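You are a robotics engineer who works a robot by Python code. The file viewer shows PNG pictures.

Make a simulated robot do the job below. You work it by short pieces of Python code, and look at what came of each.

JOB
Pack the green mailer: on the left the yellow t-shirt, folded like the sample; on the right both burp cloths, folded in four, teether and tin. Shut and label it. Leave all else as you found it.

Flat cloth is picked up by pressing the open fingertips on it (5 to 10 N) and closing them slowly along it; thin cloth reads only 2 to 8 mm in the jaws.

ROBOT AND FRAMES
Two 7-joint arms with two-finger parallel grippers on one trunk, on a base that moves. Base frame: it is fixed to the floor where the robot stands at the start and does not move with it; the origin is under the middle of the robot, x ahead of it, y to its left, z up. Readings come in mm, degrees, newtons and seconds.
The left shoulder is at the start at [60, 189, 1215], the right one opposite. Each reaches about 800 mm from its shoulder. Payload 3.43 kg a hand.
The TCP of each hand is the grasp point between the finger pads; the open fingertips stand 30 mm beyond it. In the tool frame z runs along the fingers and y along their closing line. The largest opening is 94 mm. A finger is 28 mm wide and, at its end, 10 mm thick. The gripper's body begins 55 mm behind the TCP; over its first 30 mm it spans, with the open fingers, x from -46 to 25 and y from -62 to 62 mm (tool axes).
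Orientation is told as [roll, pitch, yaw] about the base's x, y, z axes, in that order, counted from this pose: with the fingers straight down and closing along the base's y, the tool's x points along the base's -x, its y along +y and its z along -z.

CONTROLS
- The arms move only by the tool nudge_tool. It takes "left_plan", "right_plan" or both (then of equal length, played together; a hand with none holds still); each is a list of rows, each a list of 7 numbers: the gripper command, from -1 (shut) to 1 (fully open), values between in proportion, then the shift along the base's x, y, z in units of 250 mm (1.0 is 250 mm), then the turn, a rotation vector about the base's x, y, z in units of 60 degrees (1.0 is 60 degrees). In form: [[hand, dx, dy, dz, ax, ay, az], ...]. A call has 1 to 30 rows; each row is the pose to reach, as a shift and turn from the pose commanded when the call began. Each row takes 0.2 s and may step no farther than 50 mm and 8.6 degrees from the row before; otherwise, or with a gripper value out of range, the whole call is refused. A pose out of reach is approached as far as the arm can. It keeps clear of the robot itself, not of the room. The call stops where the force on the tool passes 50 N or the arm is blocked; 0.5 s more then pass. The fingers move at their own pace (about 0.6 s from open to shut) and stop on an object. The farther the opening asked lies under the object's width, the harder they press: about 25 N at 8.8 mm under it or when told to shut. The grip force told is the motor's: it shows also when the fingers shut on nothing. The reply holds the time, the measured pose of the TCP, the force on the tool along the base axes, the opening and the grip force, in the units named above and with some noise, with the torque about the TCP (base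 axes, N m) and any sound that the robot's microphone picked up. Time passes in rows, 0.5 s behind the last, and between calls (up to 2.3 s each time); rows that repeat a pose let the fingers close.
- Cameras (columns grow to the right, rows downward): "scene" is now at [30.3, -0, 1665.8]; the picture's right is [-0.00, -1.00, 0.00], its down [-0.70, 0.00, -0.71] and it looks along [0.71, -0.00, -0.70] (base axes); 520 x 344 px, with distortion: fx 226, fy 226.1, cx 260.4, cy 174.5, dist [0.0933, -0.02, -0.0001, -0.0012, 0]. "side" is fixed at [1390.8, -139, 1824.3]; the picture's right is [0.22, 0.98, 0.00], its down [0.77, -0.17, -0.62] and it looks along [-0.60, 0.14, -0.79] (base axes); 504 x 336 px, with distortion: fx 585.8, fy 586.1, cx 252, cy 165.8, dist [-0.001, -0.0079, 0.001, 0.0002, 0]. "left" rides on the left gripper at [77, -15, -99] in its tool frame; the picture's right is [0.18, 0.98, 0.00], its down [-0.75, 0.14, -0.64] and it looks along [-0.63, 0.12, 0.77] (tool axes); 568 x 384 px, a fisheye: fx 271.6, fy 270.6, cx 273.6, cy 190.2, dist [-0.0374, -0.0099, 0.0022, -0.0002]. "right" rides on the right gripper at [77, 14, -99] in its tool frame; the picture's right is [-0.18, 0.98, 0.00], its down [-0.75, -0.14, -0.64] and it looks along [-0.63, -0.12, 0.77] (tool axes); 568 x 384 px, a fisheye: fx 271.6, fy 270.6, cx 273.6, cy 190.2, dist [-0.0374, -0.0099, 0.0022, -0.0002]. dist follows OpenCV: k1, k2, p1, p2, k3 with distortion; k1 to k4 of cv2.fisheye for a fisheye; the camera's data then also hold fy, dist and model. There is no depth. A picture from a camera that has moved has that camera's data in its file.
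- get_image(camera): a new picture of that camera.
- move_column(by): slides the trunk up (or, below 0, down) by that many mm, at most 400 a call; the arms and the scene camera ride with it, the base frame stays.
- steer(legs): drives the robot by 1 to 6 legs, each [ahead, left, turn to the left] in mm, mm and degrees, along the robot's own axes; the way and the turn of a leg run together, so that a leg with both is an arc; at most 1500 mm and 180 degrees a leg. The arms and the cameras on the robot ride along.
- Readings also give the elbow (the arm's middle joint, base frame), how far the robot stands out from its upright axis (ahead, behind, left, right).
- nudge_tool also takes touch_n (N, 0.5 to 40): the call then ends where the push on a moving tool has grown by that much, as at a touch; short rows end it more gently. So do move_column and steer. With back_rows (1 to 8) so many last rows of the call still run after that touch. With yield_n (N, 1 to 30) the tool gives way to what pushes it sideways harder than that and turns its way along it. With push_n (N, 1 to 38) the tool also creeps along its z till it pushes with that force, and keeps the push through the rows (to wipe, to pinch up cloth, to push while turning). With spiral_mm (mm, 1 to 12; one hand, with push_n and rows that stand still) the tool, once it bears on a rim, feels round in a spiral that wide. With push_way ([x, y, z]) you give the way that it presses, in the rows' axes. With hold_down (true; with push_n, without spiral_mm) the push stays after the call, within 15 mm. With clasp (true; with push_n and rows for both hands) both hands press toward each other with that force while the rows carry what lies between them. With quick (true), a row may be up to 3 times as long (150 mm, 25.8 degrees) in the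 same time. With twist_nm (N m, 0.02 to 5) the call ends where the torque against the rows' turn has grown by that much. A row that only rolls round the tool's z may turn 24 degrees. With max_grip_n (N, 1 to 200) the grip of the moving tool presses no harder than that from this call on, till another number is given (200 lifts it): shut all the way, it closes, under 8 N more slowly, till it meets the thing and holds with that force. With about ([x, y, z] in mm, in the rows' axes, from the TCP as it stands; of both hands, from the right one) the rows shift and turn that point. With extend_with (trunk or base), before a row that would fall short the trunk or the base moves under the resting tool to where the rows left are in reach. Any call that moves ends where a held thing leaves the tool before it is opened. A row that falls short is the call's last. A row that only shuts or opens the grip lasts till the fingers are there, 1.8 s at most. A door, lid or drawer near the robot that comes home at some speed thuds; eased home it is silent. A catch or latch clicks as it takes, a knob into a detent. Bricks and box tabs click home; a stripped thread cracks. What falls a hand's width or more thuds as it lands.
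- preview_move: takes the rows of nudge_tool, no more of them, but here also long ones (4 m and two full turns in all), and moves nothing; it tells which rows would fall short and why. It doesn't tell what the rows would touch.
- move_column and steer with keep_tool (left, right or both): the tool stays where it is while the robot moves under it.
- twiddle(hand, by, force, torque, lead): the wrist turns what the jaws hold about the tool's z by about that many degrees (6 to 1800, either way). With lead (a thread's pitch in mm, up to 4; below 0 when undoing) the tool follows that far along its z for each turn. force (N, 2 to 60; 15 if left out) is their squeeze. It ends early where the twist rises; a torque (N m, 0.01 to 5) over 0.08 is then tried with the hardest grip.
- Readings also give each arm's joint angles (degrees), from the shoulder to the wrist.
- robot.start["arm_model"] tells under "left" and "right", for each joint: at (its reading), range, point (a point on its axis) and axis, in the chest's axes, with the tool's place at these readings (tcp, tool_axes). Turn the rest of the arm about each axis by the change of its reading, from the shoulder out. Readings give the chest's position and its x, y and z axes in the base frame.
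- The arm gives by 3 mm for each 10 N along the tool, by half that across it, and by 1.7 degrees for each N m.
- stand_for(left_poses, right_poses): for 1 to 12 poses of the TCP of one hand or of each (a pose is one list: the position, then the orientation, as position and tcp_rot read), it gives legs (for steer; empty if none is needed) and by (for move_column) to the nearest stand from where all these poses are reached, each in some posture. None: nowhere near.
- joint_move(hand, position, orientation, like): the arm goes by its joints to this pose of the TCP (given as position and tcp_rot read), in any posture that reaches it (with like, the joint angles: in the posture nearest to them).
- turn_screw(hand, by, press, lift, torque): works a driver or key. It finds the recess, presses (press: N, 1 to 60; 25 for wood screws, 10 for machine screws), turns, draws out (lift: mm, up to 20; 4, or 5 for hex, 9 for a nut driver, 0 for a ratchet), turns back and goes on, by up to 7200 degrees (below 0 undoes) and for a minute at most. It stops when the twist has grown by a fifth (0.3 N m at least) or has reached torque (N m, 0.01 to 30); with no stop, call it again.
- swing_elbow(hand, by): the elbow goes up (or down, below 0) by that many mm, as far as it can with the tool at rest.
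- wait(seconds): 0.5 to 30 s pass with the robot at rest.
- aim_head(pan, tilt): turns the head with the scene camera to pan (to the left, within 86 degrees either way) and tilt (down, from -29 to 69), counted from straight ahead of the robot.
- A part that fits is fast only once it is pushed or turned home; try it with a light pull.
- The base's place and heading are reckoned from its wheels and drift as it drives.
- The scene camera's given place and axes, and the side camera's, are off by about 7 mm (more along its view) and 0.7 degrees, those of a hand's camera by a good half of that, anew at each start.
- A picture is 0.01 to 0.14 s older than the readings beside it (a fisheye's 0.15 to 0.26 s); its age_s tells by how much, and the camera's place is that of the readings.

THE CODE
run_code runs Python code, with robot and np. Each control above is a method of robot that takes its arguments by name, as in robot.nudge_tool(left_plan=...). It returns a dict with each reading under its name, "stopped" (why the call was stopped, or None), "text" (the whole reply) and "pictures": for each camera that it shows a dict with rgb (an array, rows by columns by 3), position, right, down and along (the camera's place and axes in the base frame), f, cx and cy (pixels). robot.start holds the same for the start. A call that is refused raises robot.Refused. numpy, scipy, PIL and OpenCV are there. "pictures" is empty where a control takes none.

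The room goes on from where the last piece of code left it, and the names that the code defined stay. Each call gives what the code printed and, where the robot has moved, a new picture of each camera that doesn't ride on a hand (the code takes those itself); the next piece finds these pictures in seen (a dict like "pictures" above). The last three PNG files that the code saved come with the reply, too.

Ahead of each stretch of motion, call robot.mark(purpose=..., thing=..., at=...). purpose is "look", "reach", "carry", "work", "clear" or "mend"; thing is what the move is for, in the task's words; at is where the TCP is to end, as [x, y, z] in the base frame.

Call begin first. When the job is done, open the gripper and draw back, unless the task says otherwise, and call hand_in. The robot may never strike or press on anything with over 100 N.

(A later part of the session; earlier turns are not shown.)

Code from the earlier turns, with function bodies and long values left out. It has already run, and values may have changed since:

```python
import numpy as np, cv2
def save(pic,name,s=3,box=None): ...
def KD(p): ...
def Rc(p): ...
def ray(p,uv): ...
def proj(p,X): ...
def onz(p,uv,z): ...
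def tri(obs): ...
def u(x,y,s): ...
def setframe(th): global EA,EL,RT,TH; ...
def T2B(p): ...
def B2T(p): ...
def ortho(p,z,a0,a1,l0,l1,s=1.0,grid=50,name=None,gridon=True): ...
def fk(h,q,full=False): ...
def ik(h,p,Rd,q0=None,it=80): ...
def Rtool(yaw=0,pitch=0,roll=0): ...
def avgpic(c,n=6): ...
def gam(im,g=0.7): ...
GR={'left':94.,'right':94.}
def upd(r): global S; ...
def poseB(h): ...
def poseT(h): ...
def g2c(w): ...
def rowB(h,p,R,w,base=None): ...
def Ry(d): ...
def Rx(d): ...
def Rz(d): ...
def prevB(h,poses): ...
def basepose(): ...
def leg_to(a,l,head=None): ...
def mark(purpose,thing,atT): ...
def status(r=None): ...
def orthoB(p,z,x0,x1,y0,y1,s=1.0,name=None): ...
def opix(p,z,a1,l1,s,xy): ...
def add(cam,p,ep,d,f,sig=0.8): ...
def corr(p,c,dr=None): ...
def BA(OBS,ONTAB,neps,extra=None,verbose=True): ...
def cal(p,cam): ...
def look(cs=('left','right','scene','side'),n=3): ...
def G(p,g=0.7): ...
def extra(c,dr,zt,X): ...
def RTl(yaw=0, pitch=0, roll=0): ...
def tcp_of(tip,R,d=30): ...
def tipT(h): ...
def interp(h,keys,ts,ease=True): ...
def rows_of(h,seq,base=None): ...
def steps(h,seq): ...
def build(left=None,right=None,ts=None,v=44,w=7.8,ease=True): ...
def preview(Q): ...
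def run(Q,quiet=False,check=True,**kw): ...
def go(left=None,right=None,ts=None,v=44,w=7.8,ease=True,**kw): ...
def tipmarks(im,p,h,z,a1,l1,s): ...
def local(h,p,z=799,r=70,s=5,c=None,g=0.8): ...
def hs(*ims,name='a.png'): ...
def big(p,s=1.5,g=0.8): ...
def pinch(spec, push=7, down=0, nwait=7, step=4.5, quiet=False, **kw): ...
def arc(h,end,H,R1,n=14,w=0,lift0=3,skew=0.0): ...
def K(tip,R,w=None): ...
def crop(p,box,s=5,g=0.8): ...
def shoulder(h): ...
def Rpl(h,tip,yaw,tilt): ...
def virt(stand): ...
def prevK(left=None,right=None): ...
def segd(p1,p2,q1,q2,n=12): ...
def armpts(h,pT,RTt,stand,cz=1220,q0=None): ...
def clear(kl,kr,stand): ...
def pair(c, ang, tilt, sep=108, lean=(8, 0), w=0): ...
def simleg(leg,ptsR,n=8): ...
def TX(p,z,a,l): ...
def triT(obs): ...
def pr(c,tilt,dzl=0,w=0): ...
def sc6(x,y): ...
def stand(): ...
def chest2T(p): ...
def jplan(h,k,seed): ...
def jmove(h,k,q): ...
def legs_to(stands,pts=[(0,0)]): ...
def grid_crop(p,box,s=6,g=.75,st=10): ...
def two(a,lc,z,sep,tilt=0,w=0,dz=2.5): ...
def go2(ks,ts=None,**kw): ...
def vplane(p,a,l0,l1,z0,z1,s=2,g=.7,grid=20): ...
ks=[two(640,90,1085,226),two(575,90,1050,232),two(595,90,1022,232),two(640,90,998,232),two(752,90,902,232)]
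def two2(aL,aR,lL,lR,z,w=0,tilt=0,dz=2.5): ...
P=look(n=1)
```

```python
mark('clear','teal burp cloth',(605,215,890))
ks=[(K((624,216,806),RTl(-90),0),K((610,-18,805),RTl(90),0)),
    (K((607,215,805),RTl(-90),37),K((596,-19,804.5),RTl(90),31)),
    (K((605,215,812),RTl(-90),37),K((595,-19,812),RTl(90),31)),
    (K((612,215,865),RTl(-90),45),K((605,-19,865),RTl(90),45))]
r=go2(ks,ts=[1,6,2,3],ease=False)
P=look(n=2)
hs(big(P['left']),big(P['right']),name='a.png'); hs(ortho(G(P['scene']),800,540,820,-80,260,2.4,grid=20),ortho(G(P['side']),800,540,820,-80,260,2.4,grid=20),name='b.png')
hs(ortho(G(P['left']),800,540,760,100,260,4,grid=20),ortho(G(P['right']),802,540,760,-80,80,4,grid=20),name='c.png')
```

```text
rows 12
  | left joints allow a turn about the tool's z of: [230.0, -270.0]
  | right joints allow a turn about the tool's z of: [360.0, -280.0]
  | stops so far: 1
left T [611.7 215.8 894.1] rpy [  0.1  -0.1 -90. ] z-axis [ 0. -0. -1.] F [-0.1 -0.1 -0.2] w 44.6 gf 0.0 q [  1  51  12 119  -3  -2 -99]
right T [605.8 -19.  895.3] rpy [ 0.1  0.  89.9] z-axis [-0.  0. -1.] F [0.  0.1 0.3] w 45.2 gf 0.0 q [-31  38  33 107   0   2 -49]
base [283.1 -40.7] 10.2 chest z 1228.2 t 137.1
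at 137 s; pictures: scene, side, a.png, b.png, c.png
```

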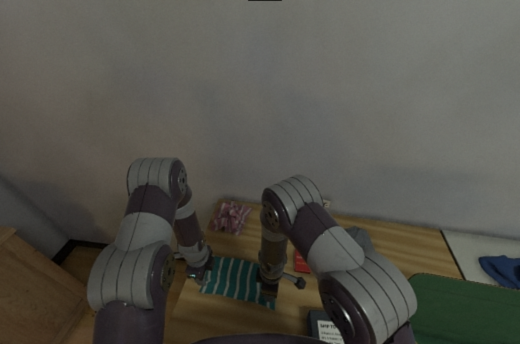

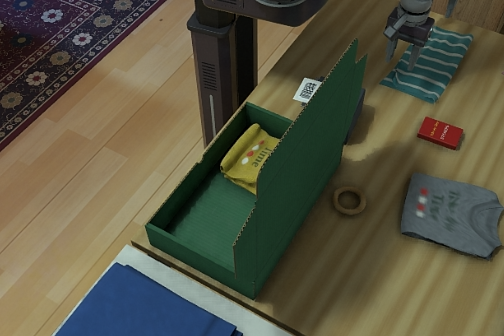

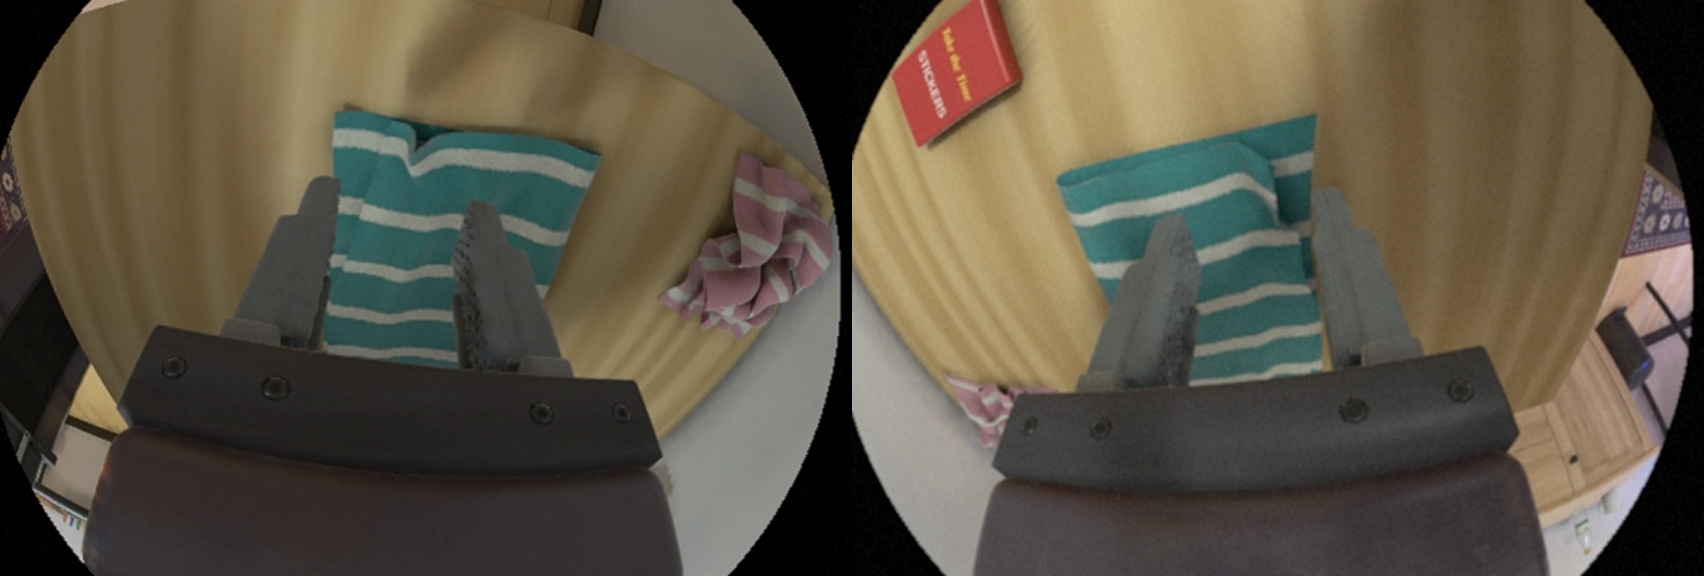

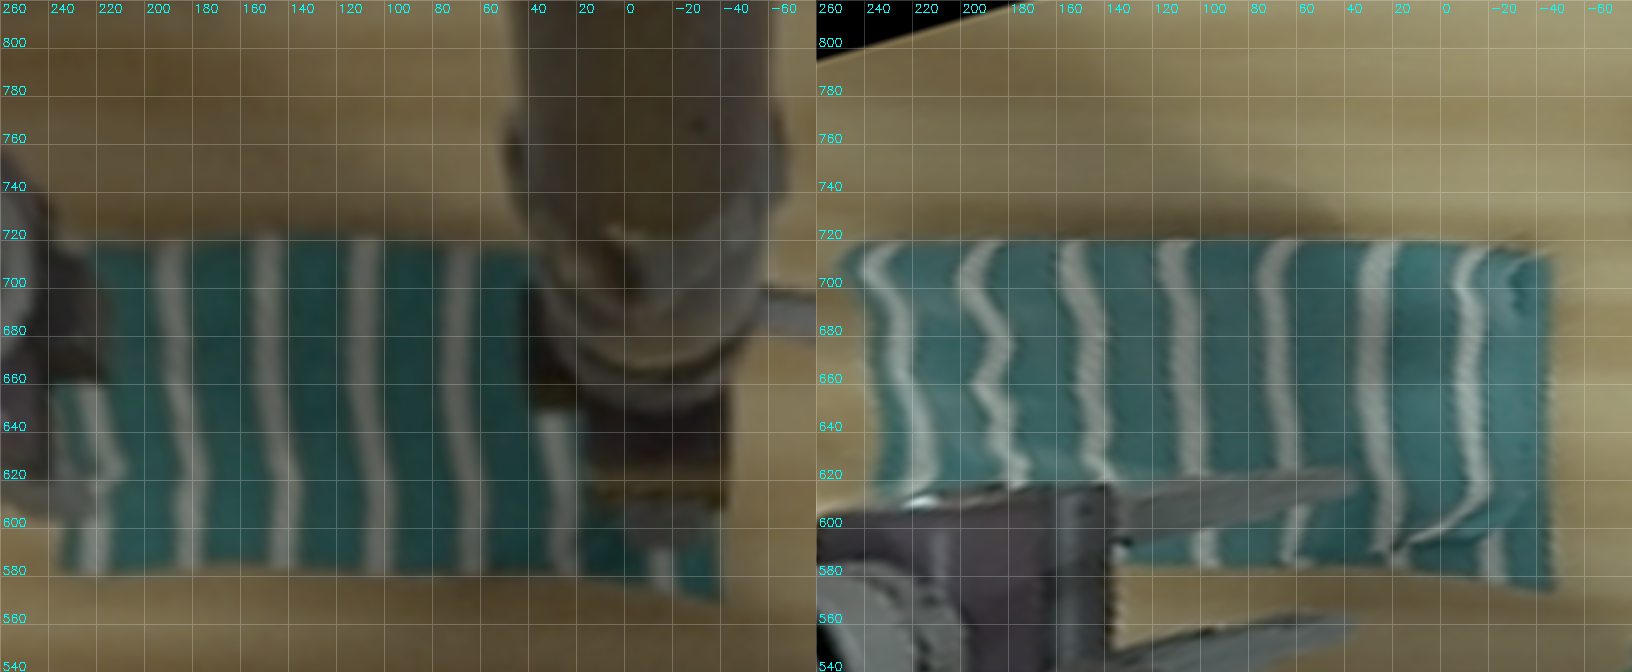

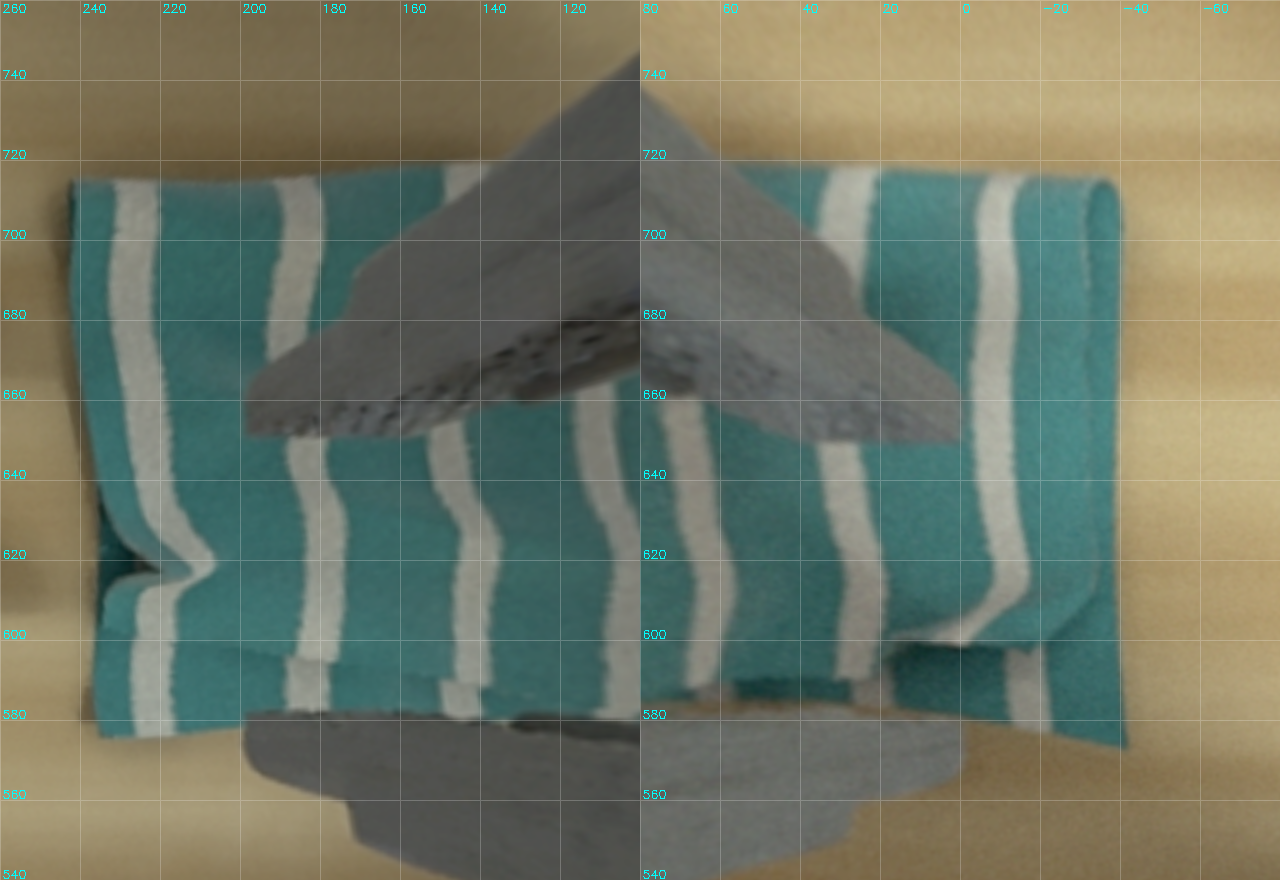

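```python
def pair(c,ang,tilt,sep=108,lean=(8,0),w=0,dz=0):
    M=Rz(ang); c=np.array(c,float)
    Rl_=M@Rx(tilt)@RTl(0,-lean[0]); Rr_=M@Rx(tilt)@RTl(179,lean[1])
    return K(c+M@[-sep/2,0,0],Rl_,w),K(c+M@[sep/2,0,dz],Rr_,w)
s0=stand(); print(s0)
for st_ in [s0,(283,-60,20),(290,-80,28),(300,-100,35)]:
    for lean in [(10,0),(14,0)]:
        k=pair((655,205,803),0,0,96,lean); k2=pair((655,205,860),0,0,96,lean)
        f=virt(st_)
        print(np.round(st_),lean,clear(*k,st_),prevK([f(k2[0]),f(k[0])],[f(k2[1]),f(k[1])])[:120])
for st_ in [(100,-396,0),(80,-400,-15),(60,-430,-15),(110,-380,-20)]:
    print(st_,[clear(*pair(c,-90,t,96,(10,0)),st_)[:3] for c,t in [((578,-595,1040),30),((410,-595,905),0),((523,-595,810),0)]])
```

```text
(np.float64(283.10247552389603), np.float64(-40.73129450731801), np.float64(10.199999999999996))
[283. -41.  10.] (10, 0) (0, 0, 105, (np.int64(3), np.int64(3))) every row is in reach
[283. -41.  10.] (14, 0) (0, 0, 115, (np.int64(3), np.int64(3))) every row is in reach
[283 -60  20] (10, 0) (0, 0, 114, (np.int64(3), np.int64(3))) every row is in reach
[283 -60  20] (14, 0) (0, 0, 125, (np.int64(4), np.int64(4))) every row is in reach
[290 -80  28] (10, 0) (0, 0, 117, (np.int64(4), np.int64(4))) every row is in reach
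[290 -80  28] (14, 0) (0, 0, 125, (np.int64(4), np.int64(4))) every row is in reach
[ 300 -100   35] (10, 0) (0, 0, 117, (np.int64(4), np.int64(4))) every row is in reach
[ 300 -100   35] (14, 0) (0, 0, 125, (np.int64(4), np.int64(4))) every row is in reach
(100, -396, 0) [(0, 0, 117), (0, 0, 117), (0, 0, 117)]
(80, -400, -15) [(0, 0, 117), (0, 0, 117), (0, 0, 117)]
(60, -430, -15) [(0, 0, 117), (0, 0, 117), (0, 0, 117)]
(110, -380, -20) [(0, 0, 117), (0, 0, 117), (0, 0, 117)]
at 137 s; pictures: scene, side
```

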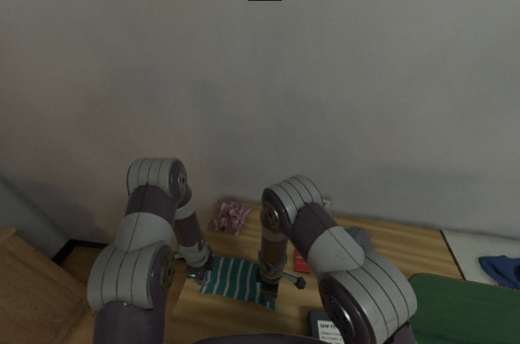

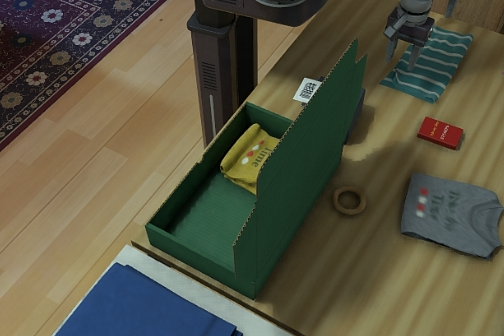

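```python
mark('reach','teal burp cloth',(608,205,850))
r=go(left=[K((612,207,860),RTl(-25),40),K((609,205,824),RTl(0),40)],right=[K((670,30,875),RTl(140),40),K((715,60,875),RTl(170),40)],ts=[9,4])
P=look(('left','right'),2)
hs(big(P['left']),big(P['right']),name='a.png'); hs(local('left',P['left'],801,70,5),name='b.png')
```

```text
rows 18
  | left joints allow a turn about the tool's z of: [160.0, -180.0]
  | right joints allow a turn about the tool's z of: [300.0, -40.0]
  | stops so far: 1
left T [608.5 205.3 853.9] rpy [ 0.3  0.2 -0. ] z-axis [-0.    0.01 -1.  ] F [0.  0.1 0.1] w 41.6 gf 0.0 q [ -1  59  13 115   4  -6 -13]
right T [715.1  59.8 905.3] rpy [ 1.000e-01 -5.000e-01  1.699e+02] z-axis [-0.01 -0.   -1.  ] F [-0.1  0.1  0.3] w 39.3 gf 0.1 q [ -29   50   27   76    1   27 -131]
base [283.  -40.7] 10.2 chest z 1232.2 t 141.5
at 142 s; pictures: scene, side, a.png, b.png
```

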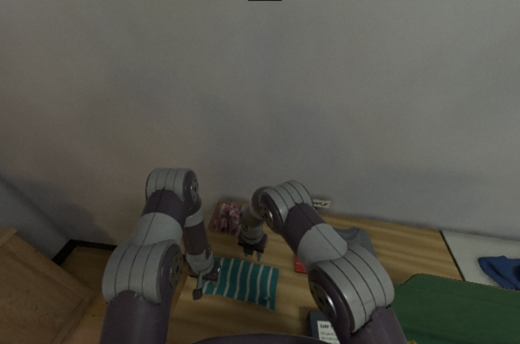

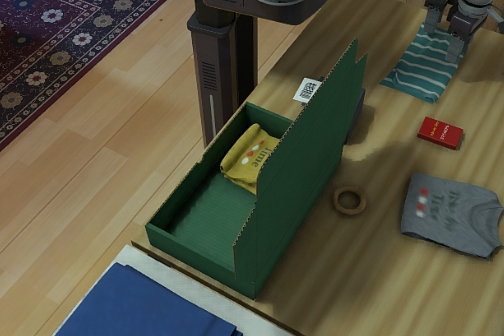

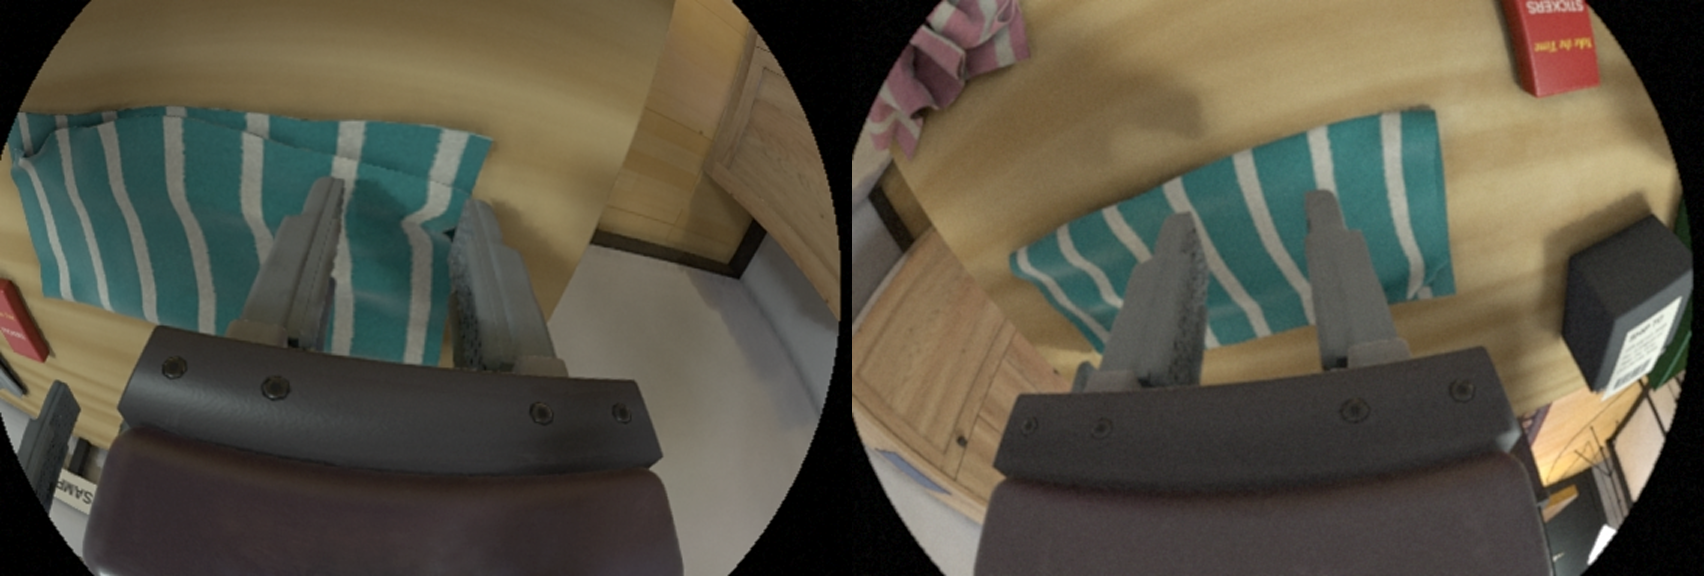

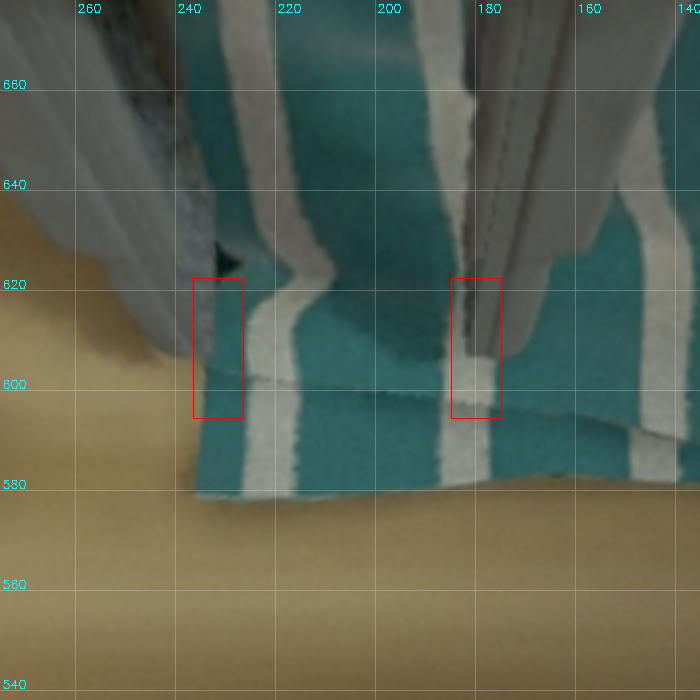

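```python
GR['left']=41.6
r=pinch({'left':((1,-3,-12),(0,-1,0))},push=8,nwait=6)
P=look(('left','right'),1)
hs(big(P['left']),big(P['right']),name='a.png')
print(tipT('left'),tipT('right'))
```

```text
rows 17
  | left joints allow a turn about the tool's z of: [160.0, -180.0]
  | stops so far: 1
left T [609.2 184.  830.6] rpy [ 0.3 -0.2  0.1] z-axis [ 0.    0.01 -1.  ] F [0.1 2.4 8. ] w 2.7 gf 10.8 q [ -5  62  15 111   2  -8  -7]
right T [714.6  59.4 905.2] rpy [ 1.000e-01 -4.000e-01  1.699e+02] z-axis [-0.01 -0.   -1.  ] F [-0.1  0.   0.1] w 39.3 gf 0.0 q [ -29   50   27   76    1   27 -131]
base [283.  -40.7] 10.2 chest z 1232.1 t 145.1
[609.34763695 184.18470937 800.600594  ] [714.34322853  59.42324413 875.20077677]
at 145 s; pictures: scene, side, a.png
```

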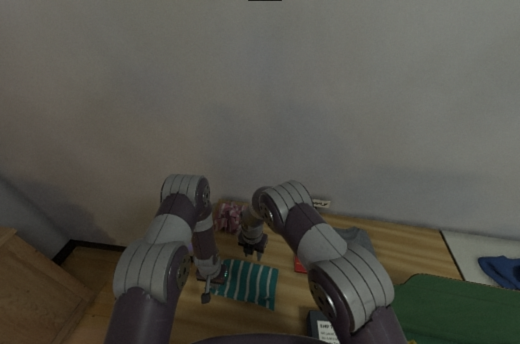

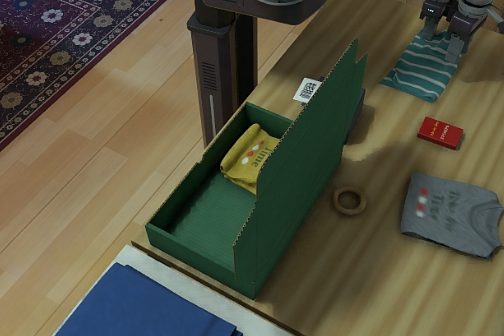

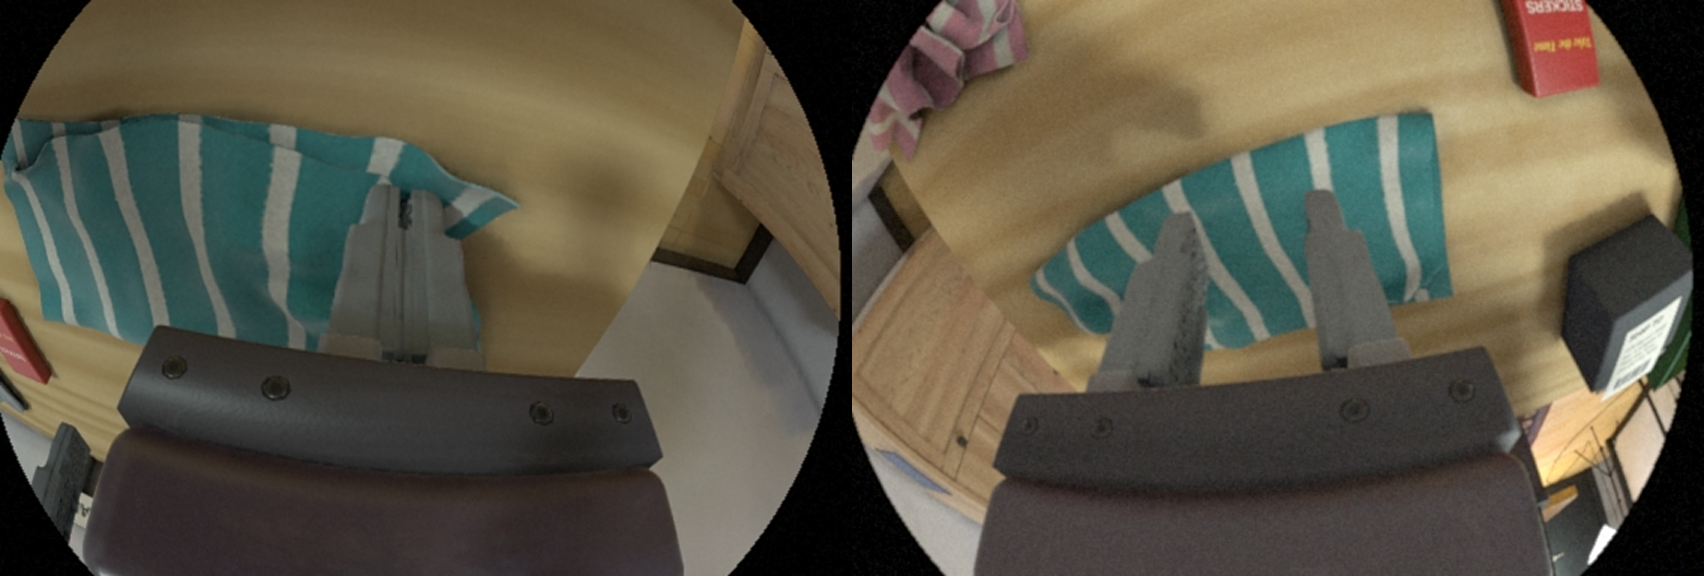

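```python
P=look(('left','right','scene','side'),3)
hs(crop(P['left'],(180,70,370,240),5),local('left',P['left'],801,70,5),name='a.png')
hs(crop(P['right'],(100,130,240,260),6),crop(P['side'],(370,0,490,110),7),name='b.png')
```

```text
at 145 s; pictures: a.png, b.png
```

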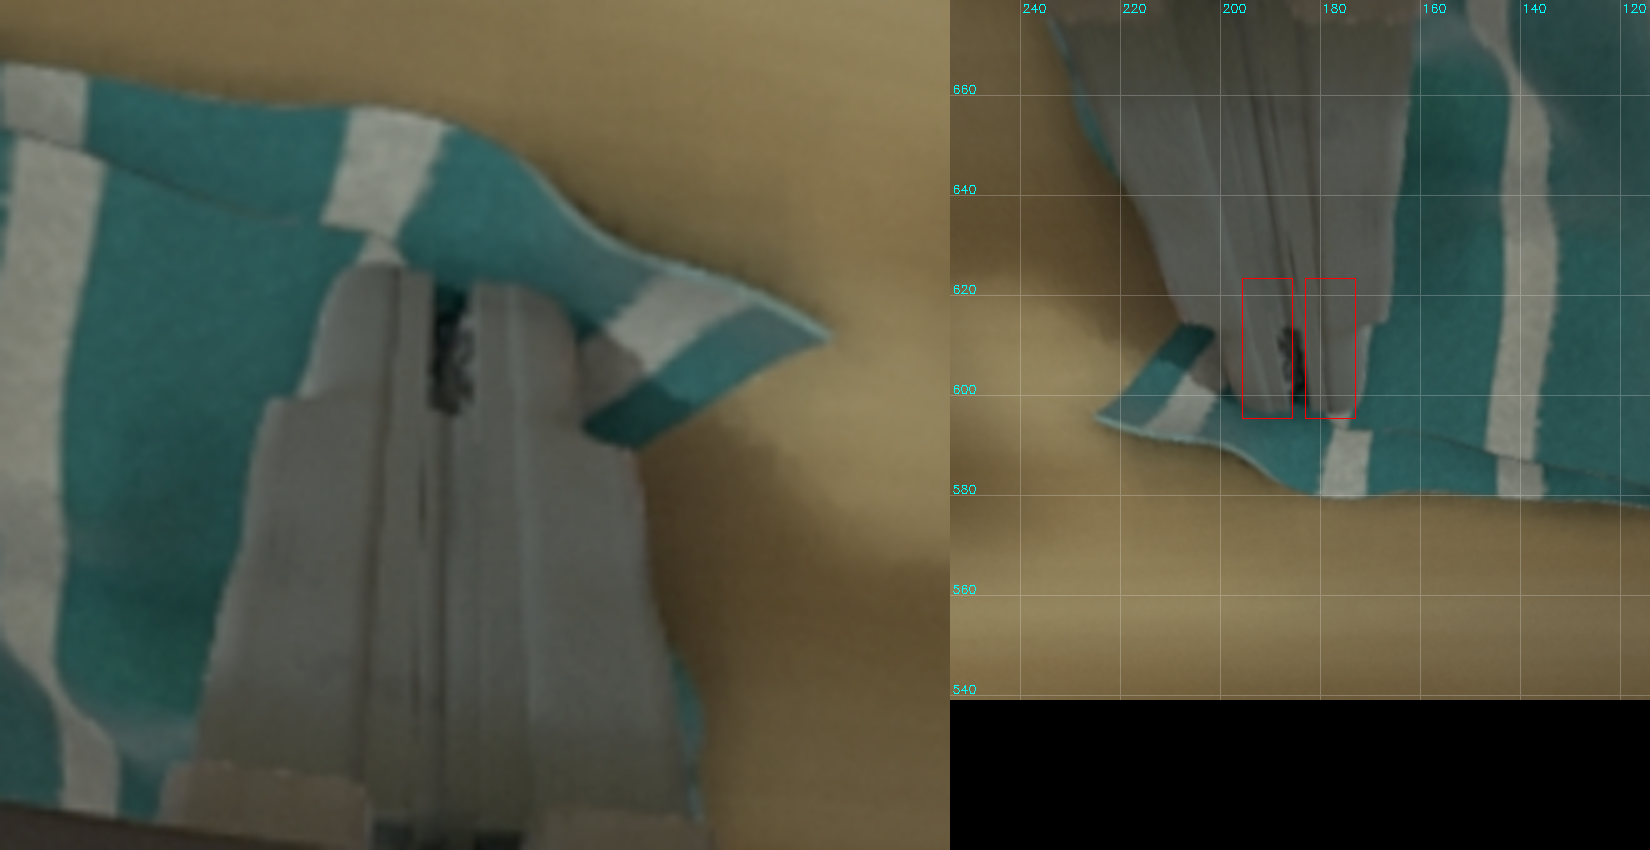

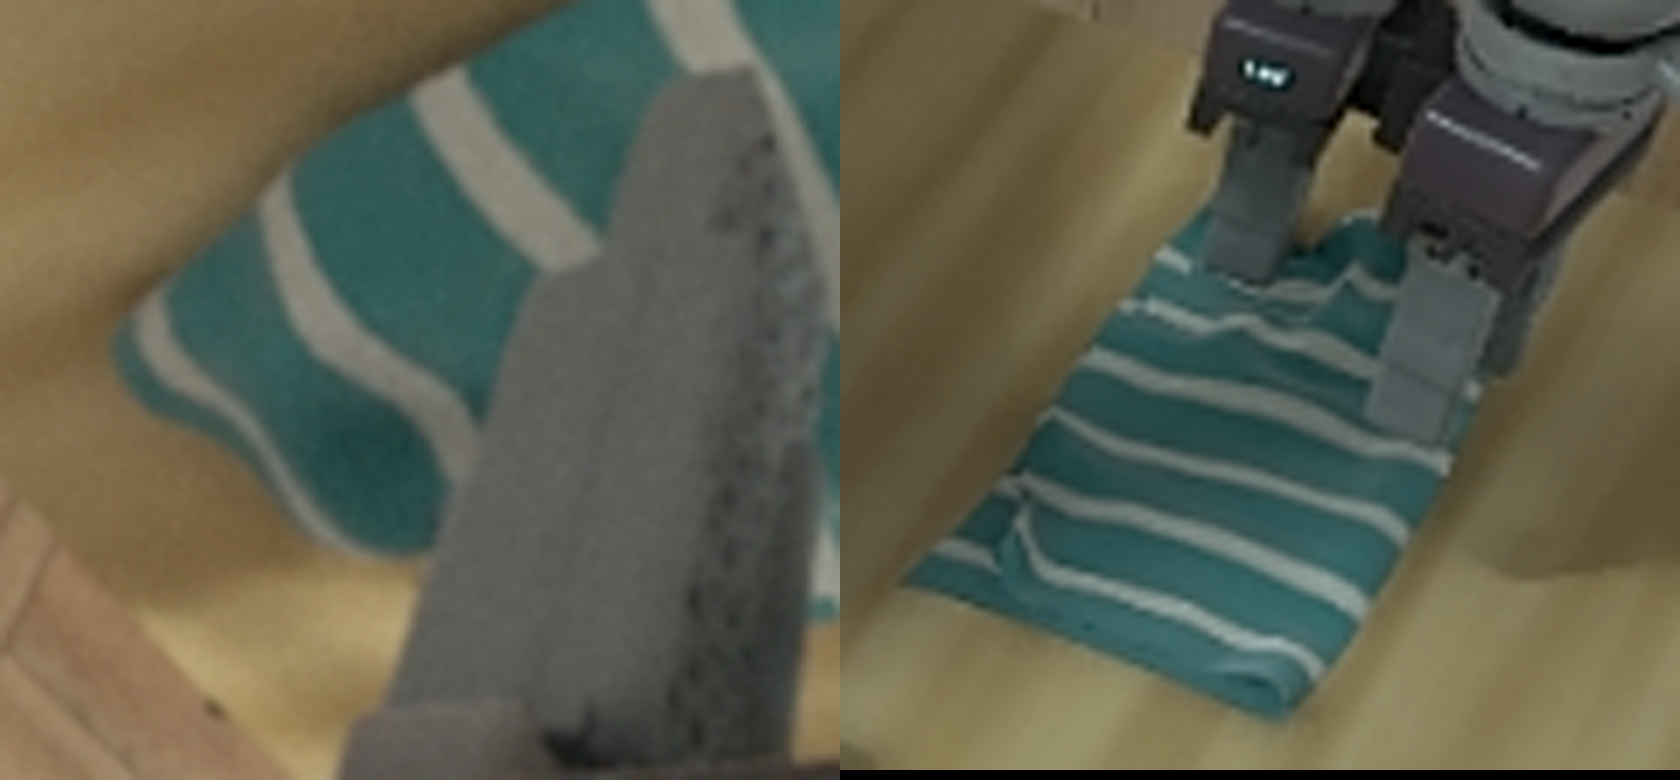

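```python
mark('mend','teal burp cloth',(600,203,845))
r=go(left=[K((606,184,812),RTl(0),0),K((599,184,809),RTl(0),0),K((599,203,816),RTl(0),42)],ts=[2,2,4])
P=look(('left',),2)
hs(crop(P['left'],(180,70,370,240),5),local('left',P['left'],800,70,5),name='a.png')
```

```text
rows 8
  | left joints allow a turn about the tool's z of: [160.0, -180.0]
  | stops so far: 1
left T [599.7 201.7 843.6] rpy [-0.1  0.3  0.1] z-axis [-0.01 -0.   -1.  ] F [-0.1  0.1  0. ] w 42.2 gf 0.1 q [ -1  59  15 114   0  -8  -9]
right T [714.8  59.6 905.1] rpy [ 1.000e-01 -5.000e-01  1.699e+02] z-axis [-0.01 -0.   -1.  ] F [-0.1 -0.1  0.2] w 39.3 gf 0.0 q [ -29   50   27   76    1   27 -131]
base [283.  -40.7] 10.2 chest z 1232.3 t 147.6
at 148 s; pictures: scene, side, a.png
```

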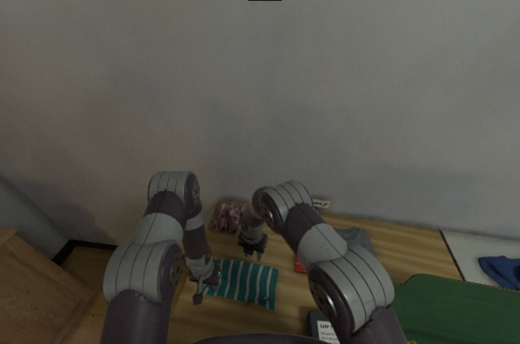

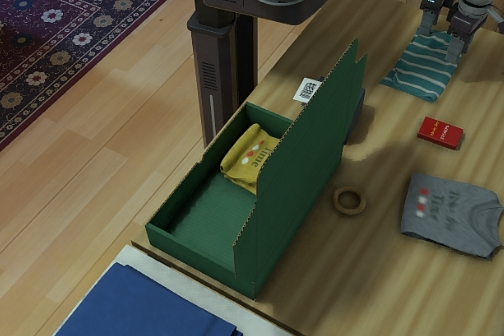

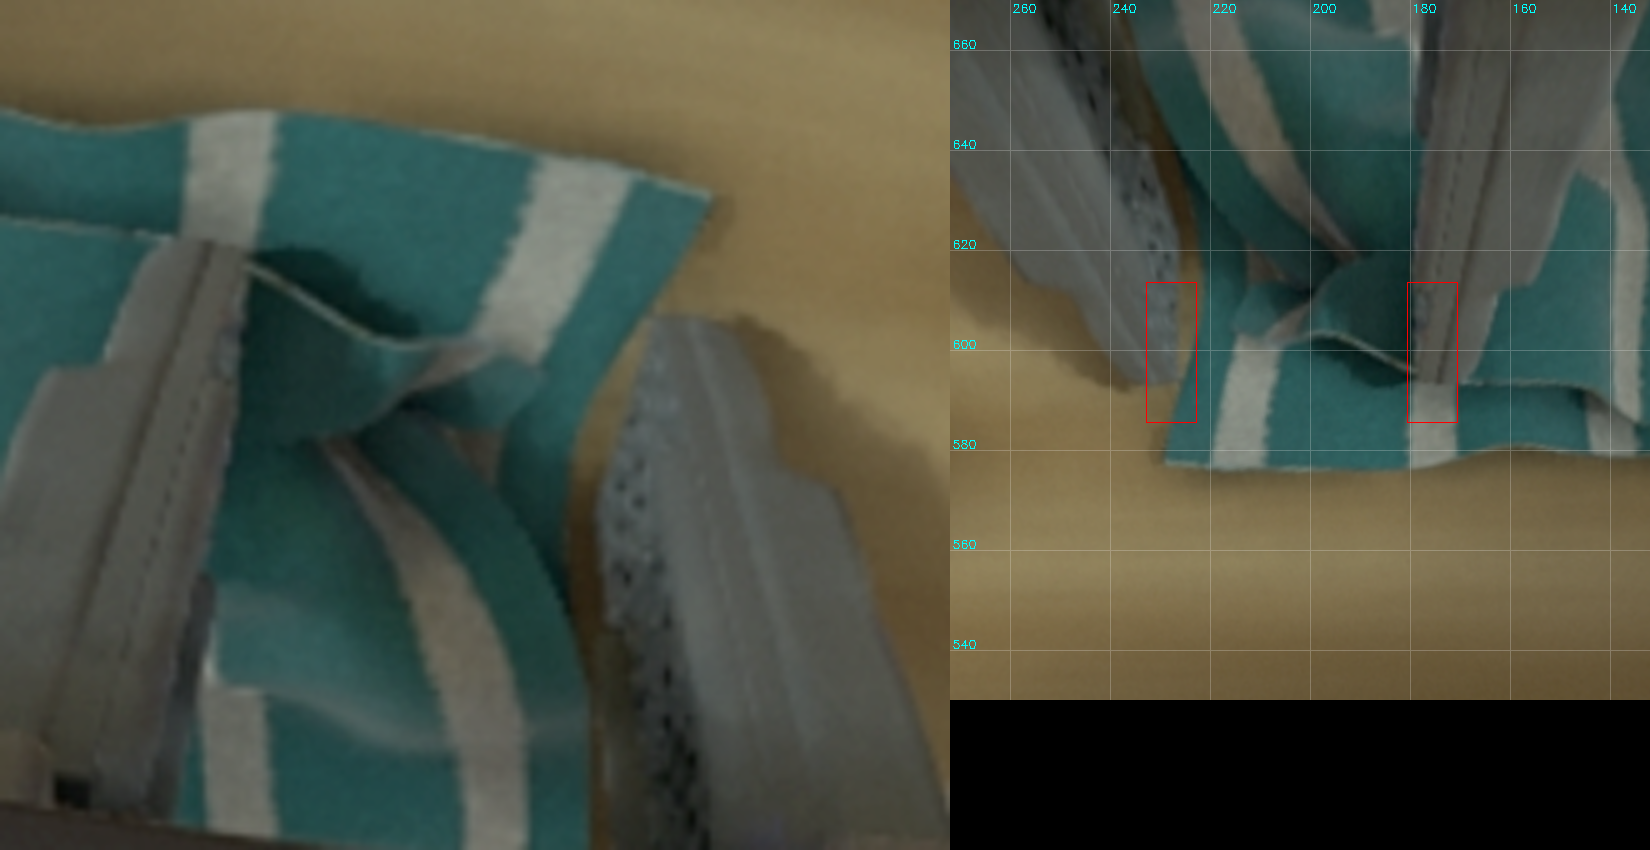

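```python
r=go(left=[K((595,195,812),RTl(0,-8),42)],ts=[2],quiet=True)
r=pinch({'left':((0,0,-4),(0,-1,0))},push=8,nwait=4)
P=look(('left',),2)
hs(crop(P['left'],(180,70,370,240),5),local('left',P['left'],800,70,5),name='a.png'); print(tipT('left'))
```

```text
rows 15
  | left joints allow a turn about the tool's z of: [160.0, -170.0]
  | stops so far: 1
left T [592.5 175.7 831.1] rpy [ 0.2 -7.9 -0.2] z-axis [ 0.14  0.   -0.99] F [-0.3  1.8  6.6] w 11.1 gf 23.5 q [ -6  60  21 116  -1 -25  -4]
right T [714.8  59.4 905.1] rpy [ 1.000e-01 -5.000e-01  1.699e+02] z-axis [-0.01 -0.   -1.  ] F [-0.2 -0.1  0.1] w 39.3 gf 0.1 q [ -29   50   27   76    1   27 -132]
base [283.  -40.7] 10.2 chest z 1232.2 t 151.9
[596.63629337 175.77159816 801.38489714]
at 152 s; pictures: scene, side, a.png
```

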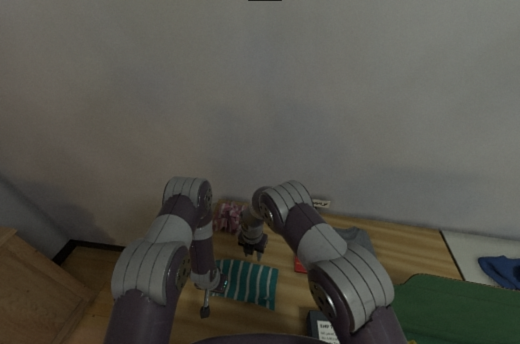

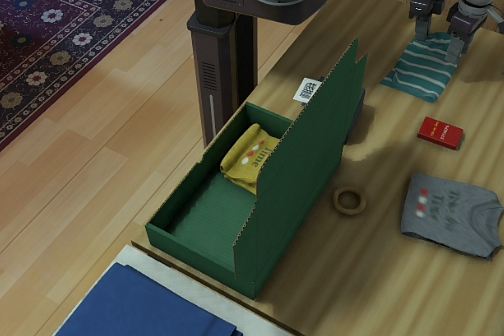

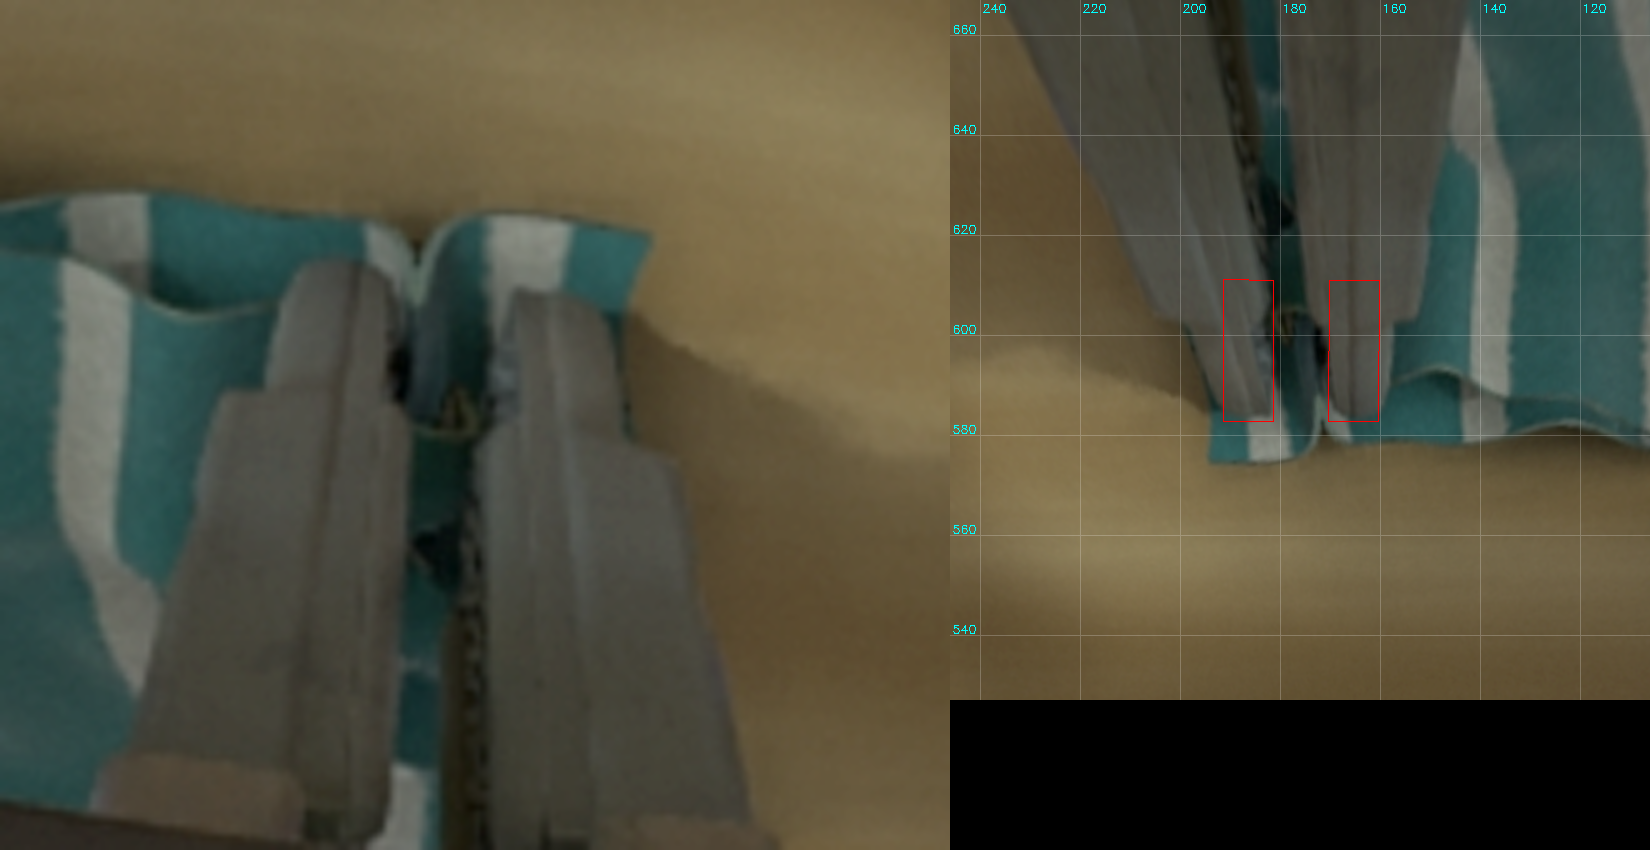

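```python
mark('reach','teal burp cloth',(702,200,855))
Q=build(left=[K((596.6,175.8,802),RTl(0,-10),0),K((596.6,175.8,802.5),RTl(0,-12),0)],right=[K((712,170,862),RTl(178),40),K((702,200,828),RTl(179),40)],ts=[4,3])
print([clear(a,b,stand())[2] for a,b in list(zip(Q['left'],Q['right']))[::2]])
r=run(Q)
P=look(('right','side'),2)
hs(big(P['right']),local('right',P['right'],803,70,5),name='a.png')
```

```text
[167, 123, 102, 94]
rows 7
  | left joints allow a turn about the tool's z of: [170.0, -60.0]
  | right joints allow a turn about the tool's z of: [300.0, -40.0]
  | stops so far: 1
left T [590.2 175.4 831.9] rpy [ -0.  -12.2  -0. ] z-axis [ 0.21 -0.   -0.98] F [0.6 0.2 4.7] w 11.1 gf 23.0 q [ -5  52  34 111  -2 -30  -3]
right T [701.4 199.7 857.9] rpy [1.000e-01 2.000e-01 1.788e+02] z-axis [ 0. -0. -1.] F [0.1 0.3 0.3] w 39.3 gf 0.0 q [ -42   77   10   49    0   44 -126]
base [283.  -40.7] 10.2 chest z 1225.9 t 154.1
at 154 s; pictures: scene, side, a.png
```

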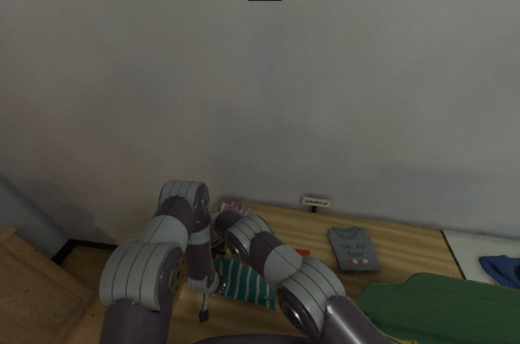

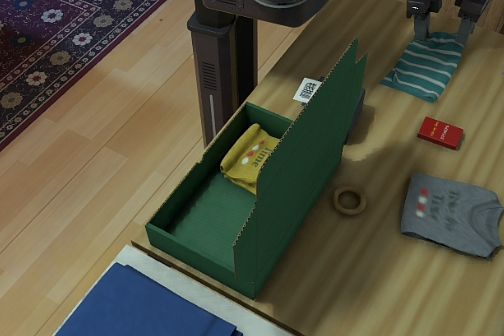

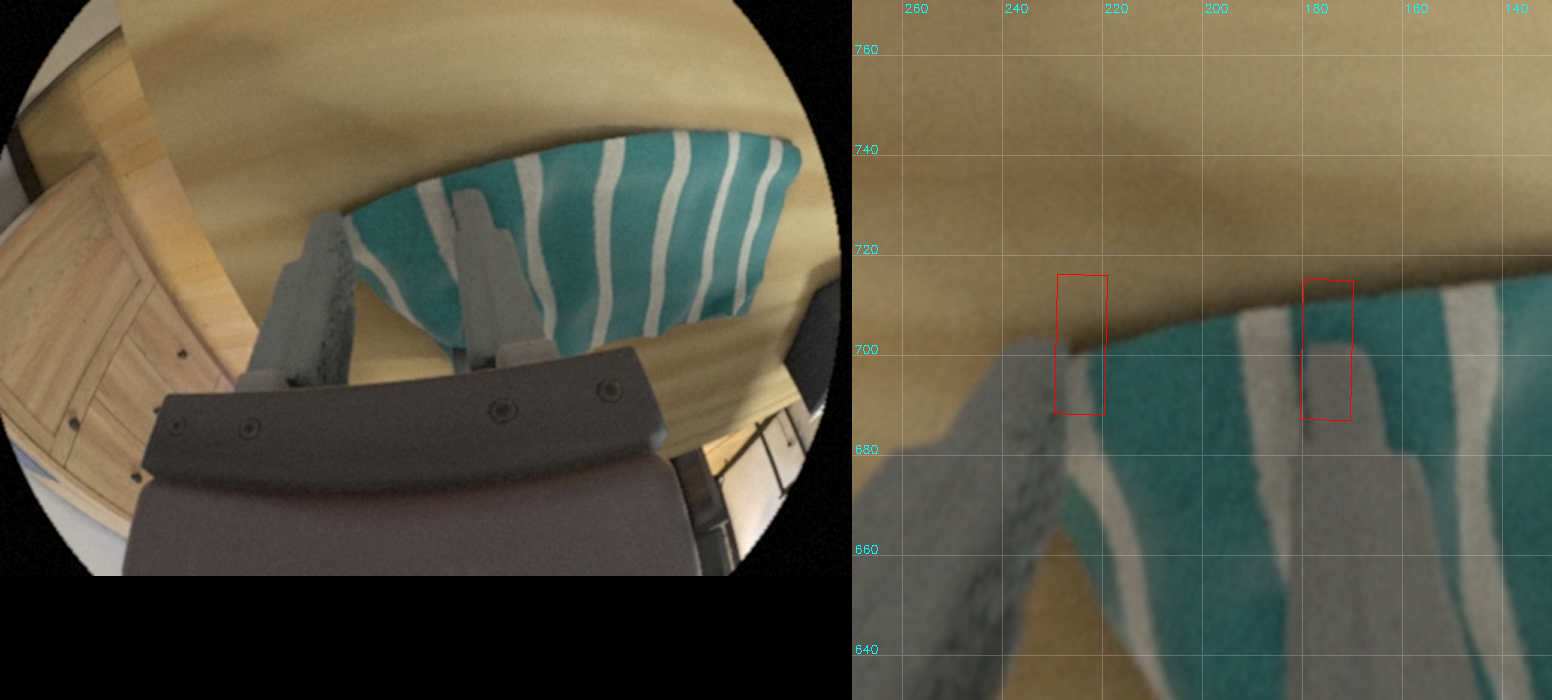

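```python
GR['right']=39.3
r=pinch({'right':((-3,0,-15),(0,-1,0))},push=8,nwait=6)
P=look(('right',),1)
hs(big(P['right']),name='a.png'); print(tipT('left'),tipT('right'))
```

```text
rows 16
  | right joints allow a turn about the tool's z of: [300.0, -40.0]
  | stops so far: 1
left T [590.2 175.3 831.9] rpy [ -0.  -12.3   0. ] z-axis [ 0.21 -0.   -0.98] F [0.4 0.1 5.9] w 11.1 gf 23.5 q [ -5  52  34 111  -2 -30  -3]
right T [699.1 184.2 831.3] rpy [ -0.6   0.3 179.2] z-axis [ 0.01  0.01 -1.  ] F [-1.   2.4  8.4] w 7.2 gf 18.6 q [ -41   78   12   50    0   39 -128]
base [283.  -40.7] 10.2 chest z 1226.0 t 157.5
[596.5564439  175.25574018 802.58863277] [699.25157875 184.50245531 801.30205613]
at 158 s; pictures: scene, side, a.png
```

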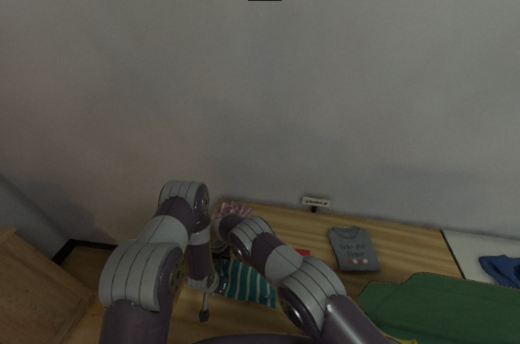

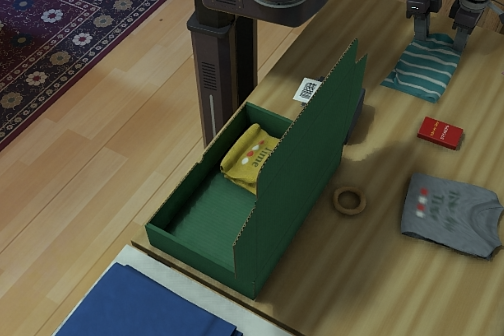

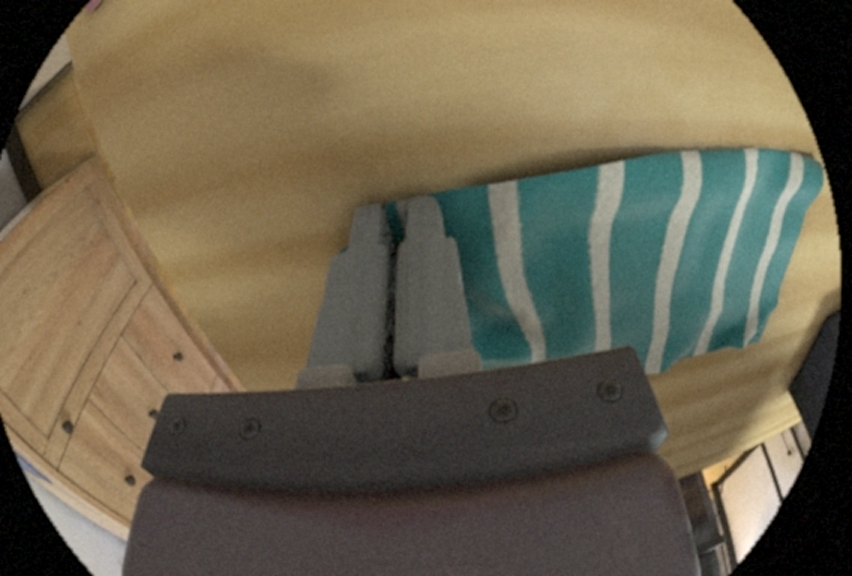

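```python
mark('carry','teal burp cloth',(650,85,1150))
ks=[pair((648,150,860),-5,0,106,(12,0),dz=2),pair((648,90,980),-40,3,108,(10,0),dz=2),pair((648,28,1120),-80,12,108,(8,0),dz=2)]
Q=build(left=[k[0] for k in ks],right=[k[1] for k in ks],ts=[4,6,7])
print([clear(a,b,stand())[2] for a,b in list(zip(Q['left'],Q['right']))[::2]])
r=run(Q)
P=look(n=1)
hs(big(P['left']),big(P['right']),name='a.png'); hs(crop(P['scene'],(190,170,340,330),5),crop(P['side'],(350,0,504,130),5),name='b.png')
```

```text
[104, 114, 129, 129, 128, 128, 124, 123, 125]
NOT RUN: left hand would fall short: row 15, 16, 17 (row 15: joint 4, 5 at its end (1 is at the shoulder); short by 24.0 mm and 6.0 degrees; no clear posture reaches the last pose from here; it does with the base -71.0 mm ahead and 71.0 to the left; with extend_with the robot looks for a place from which the rows are in reach)
at 158 s; pictures: scene, side, a.png, b.png
```

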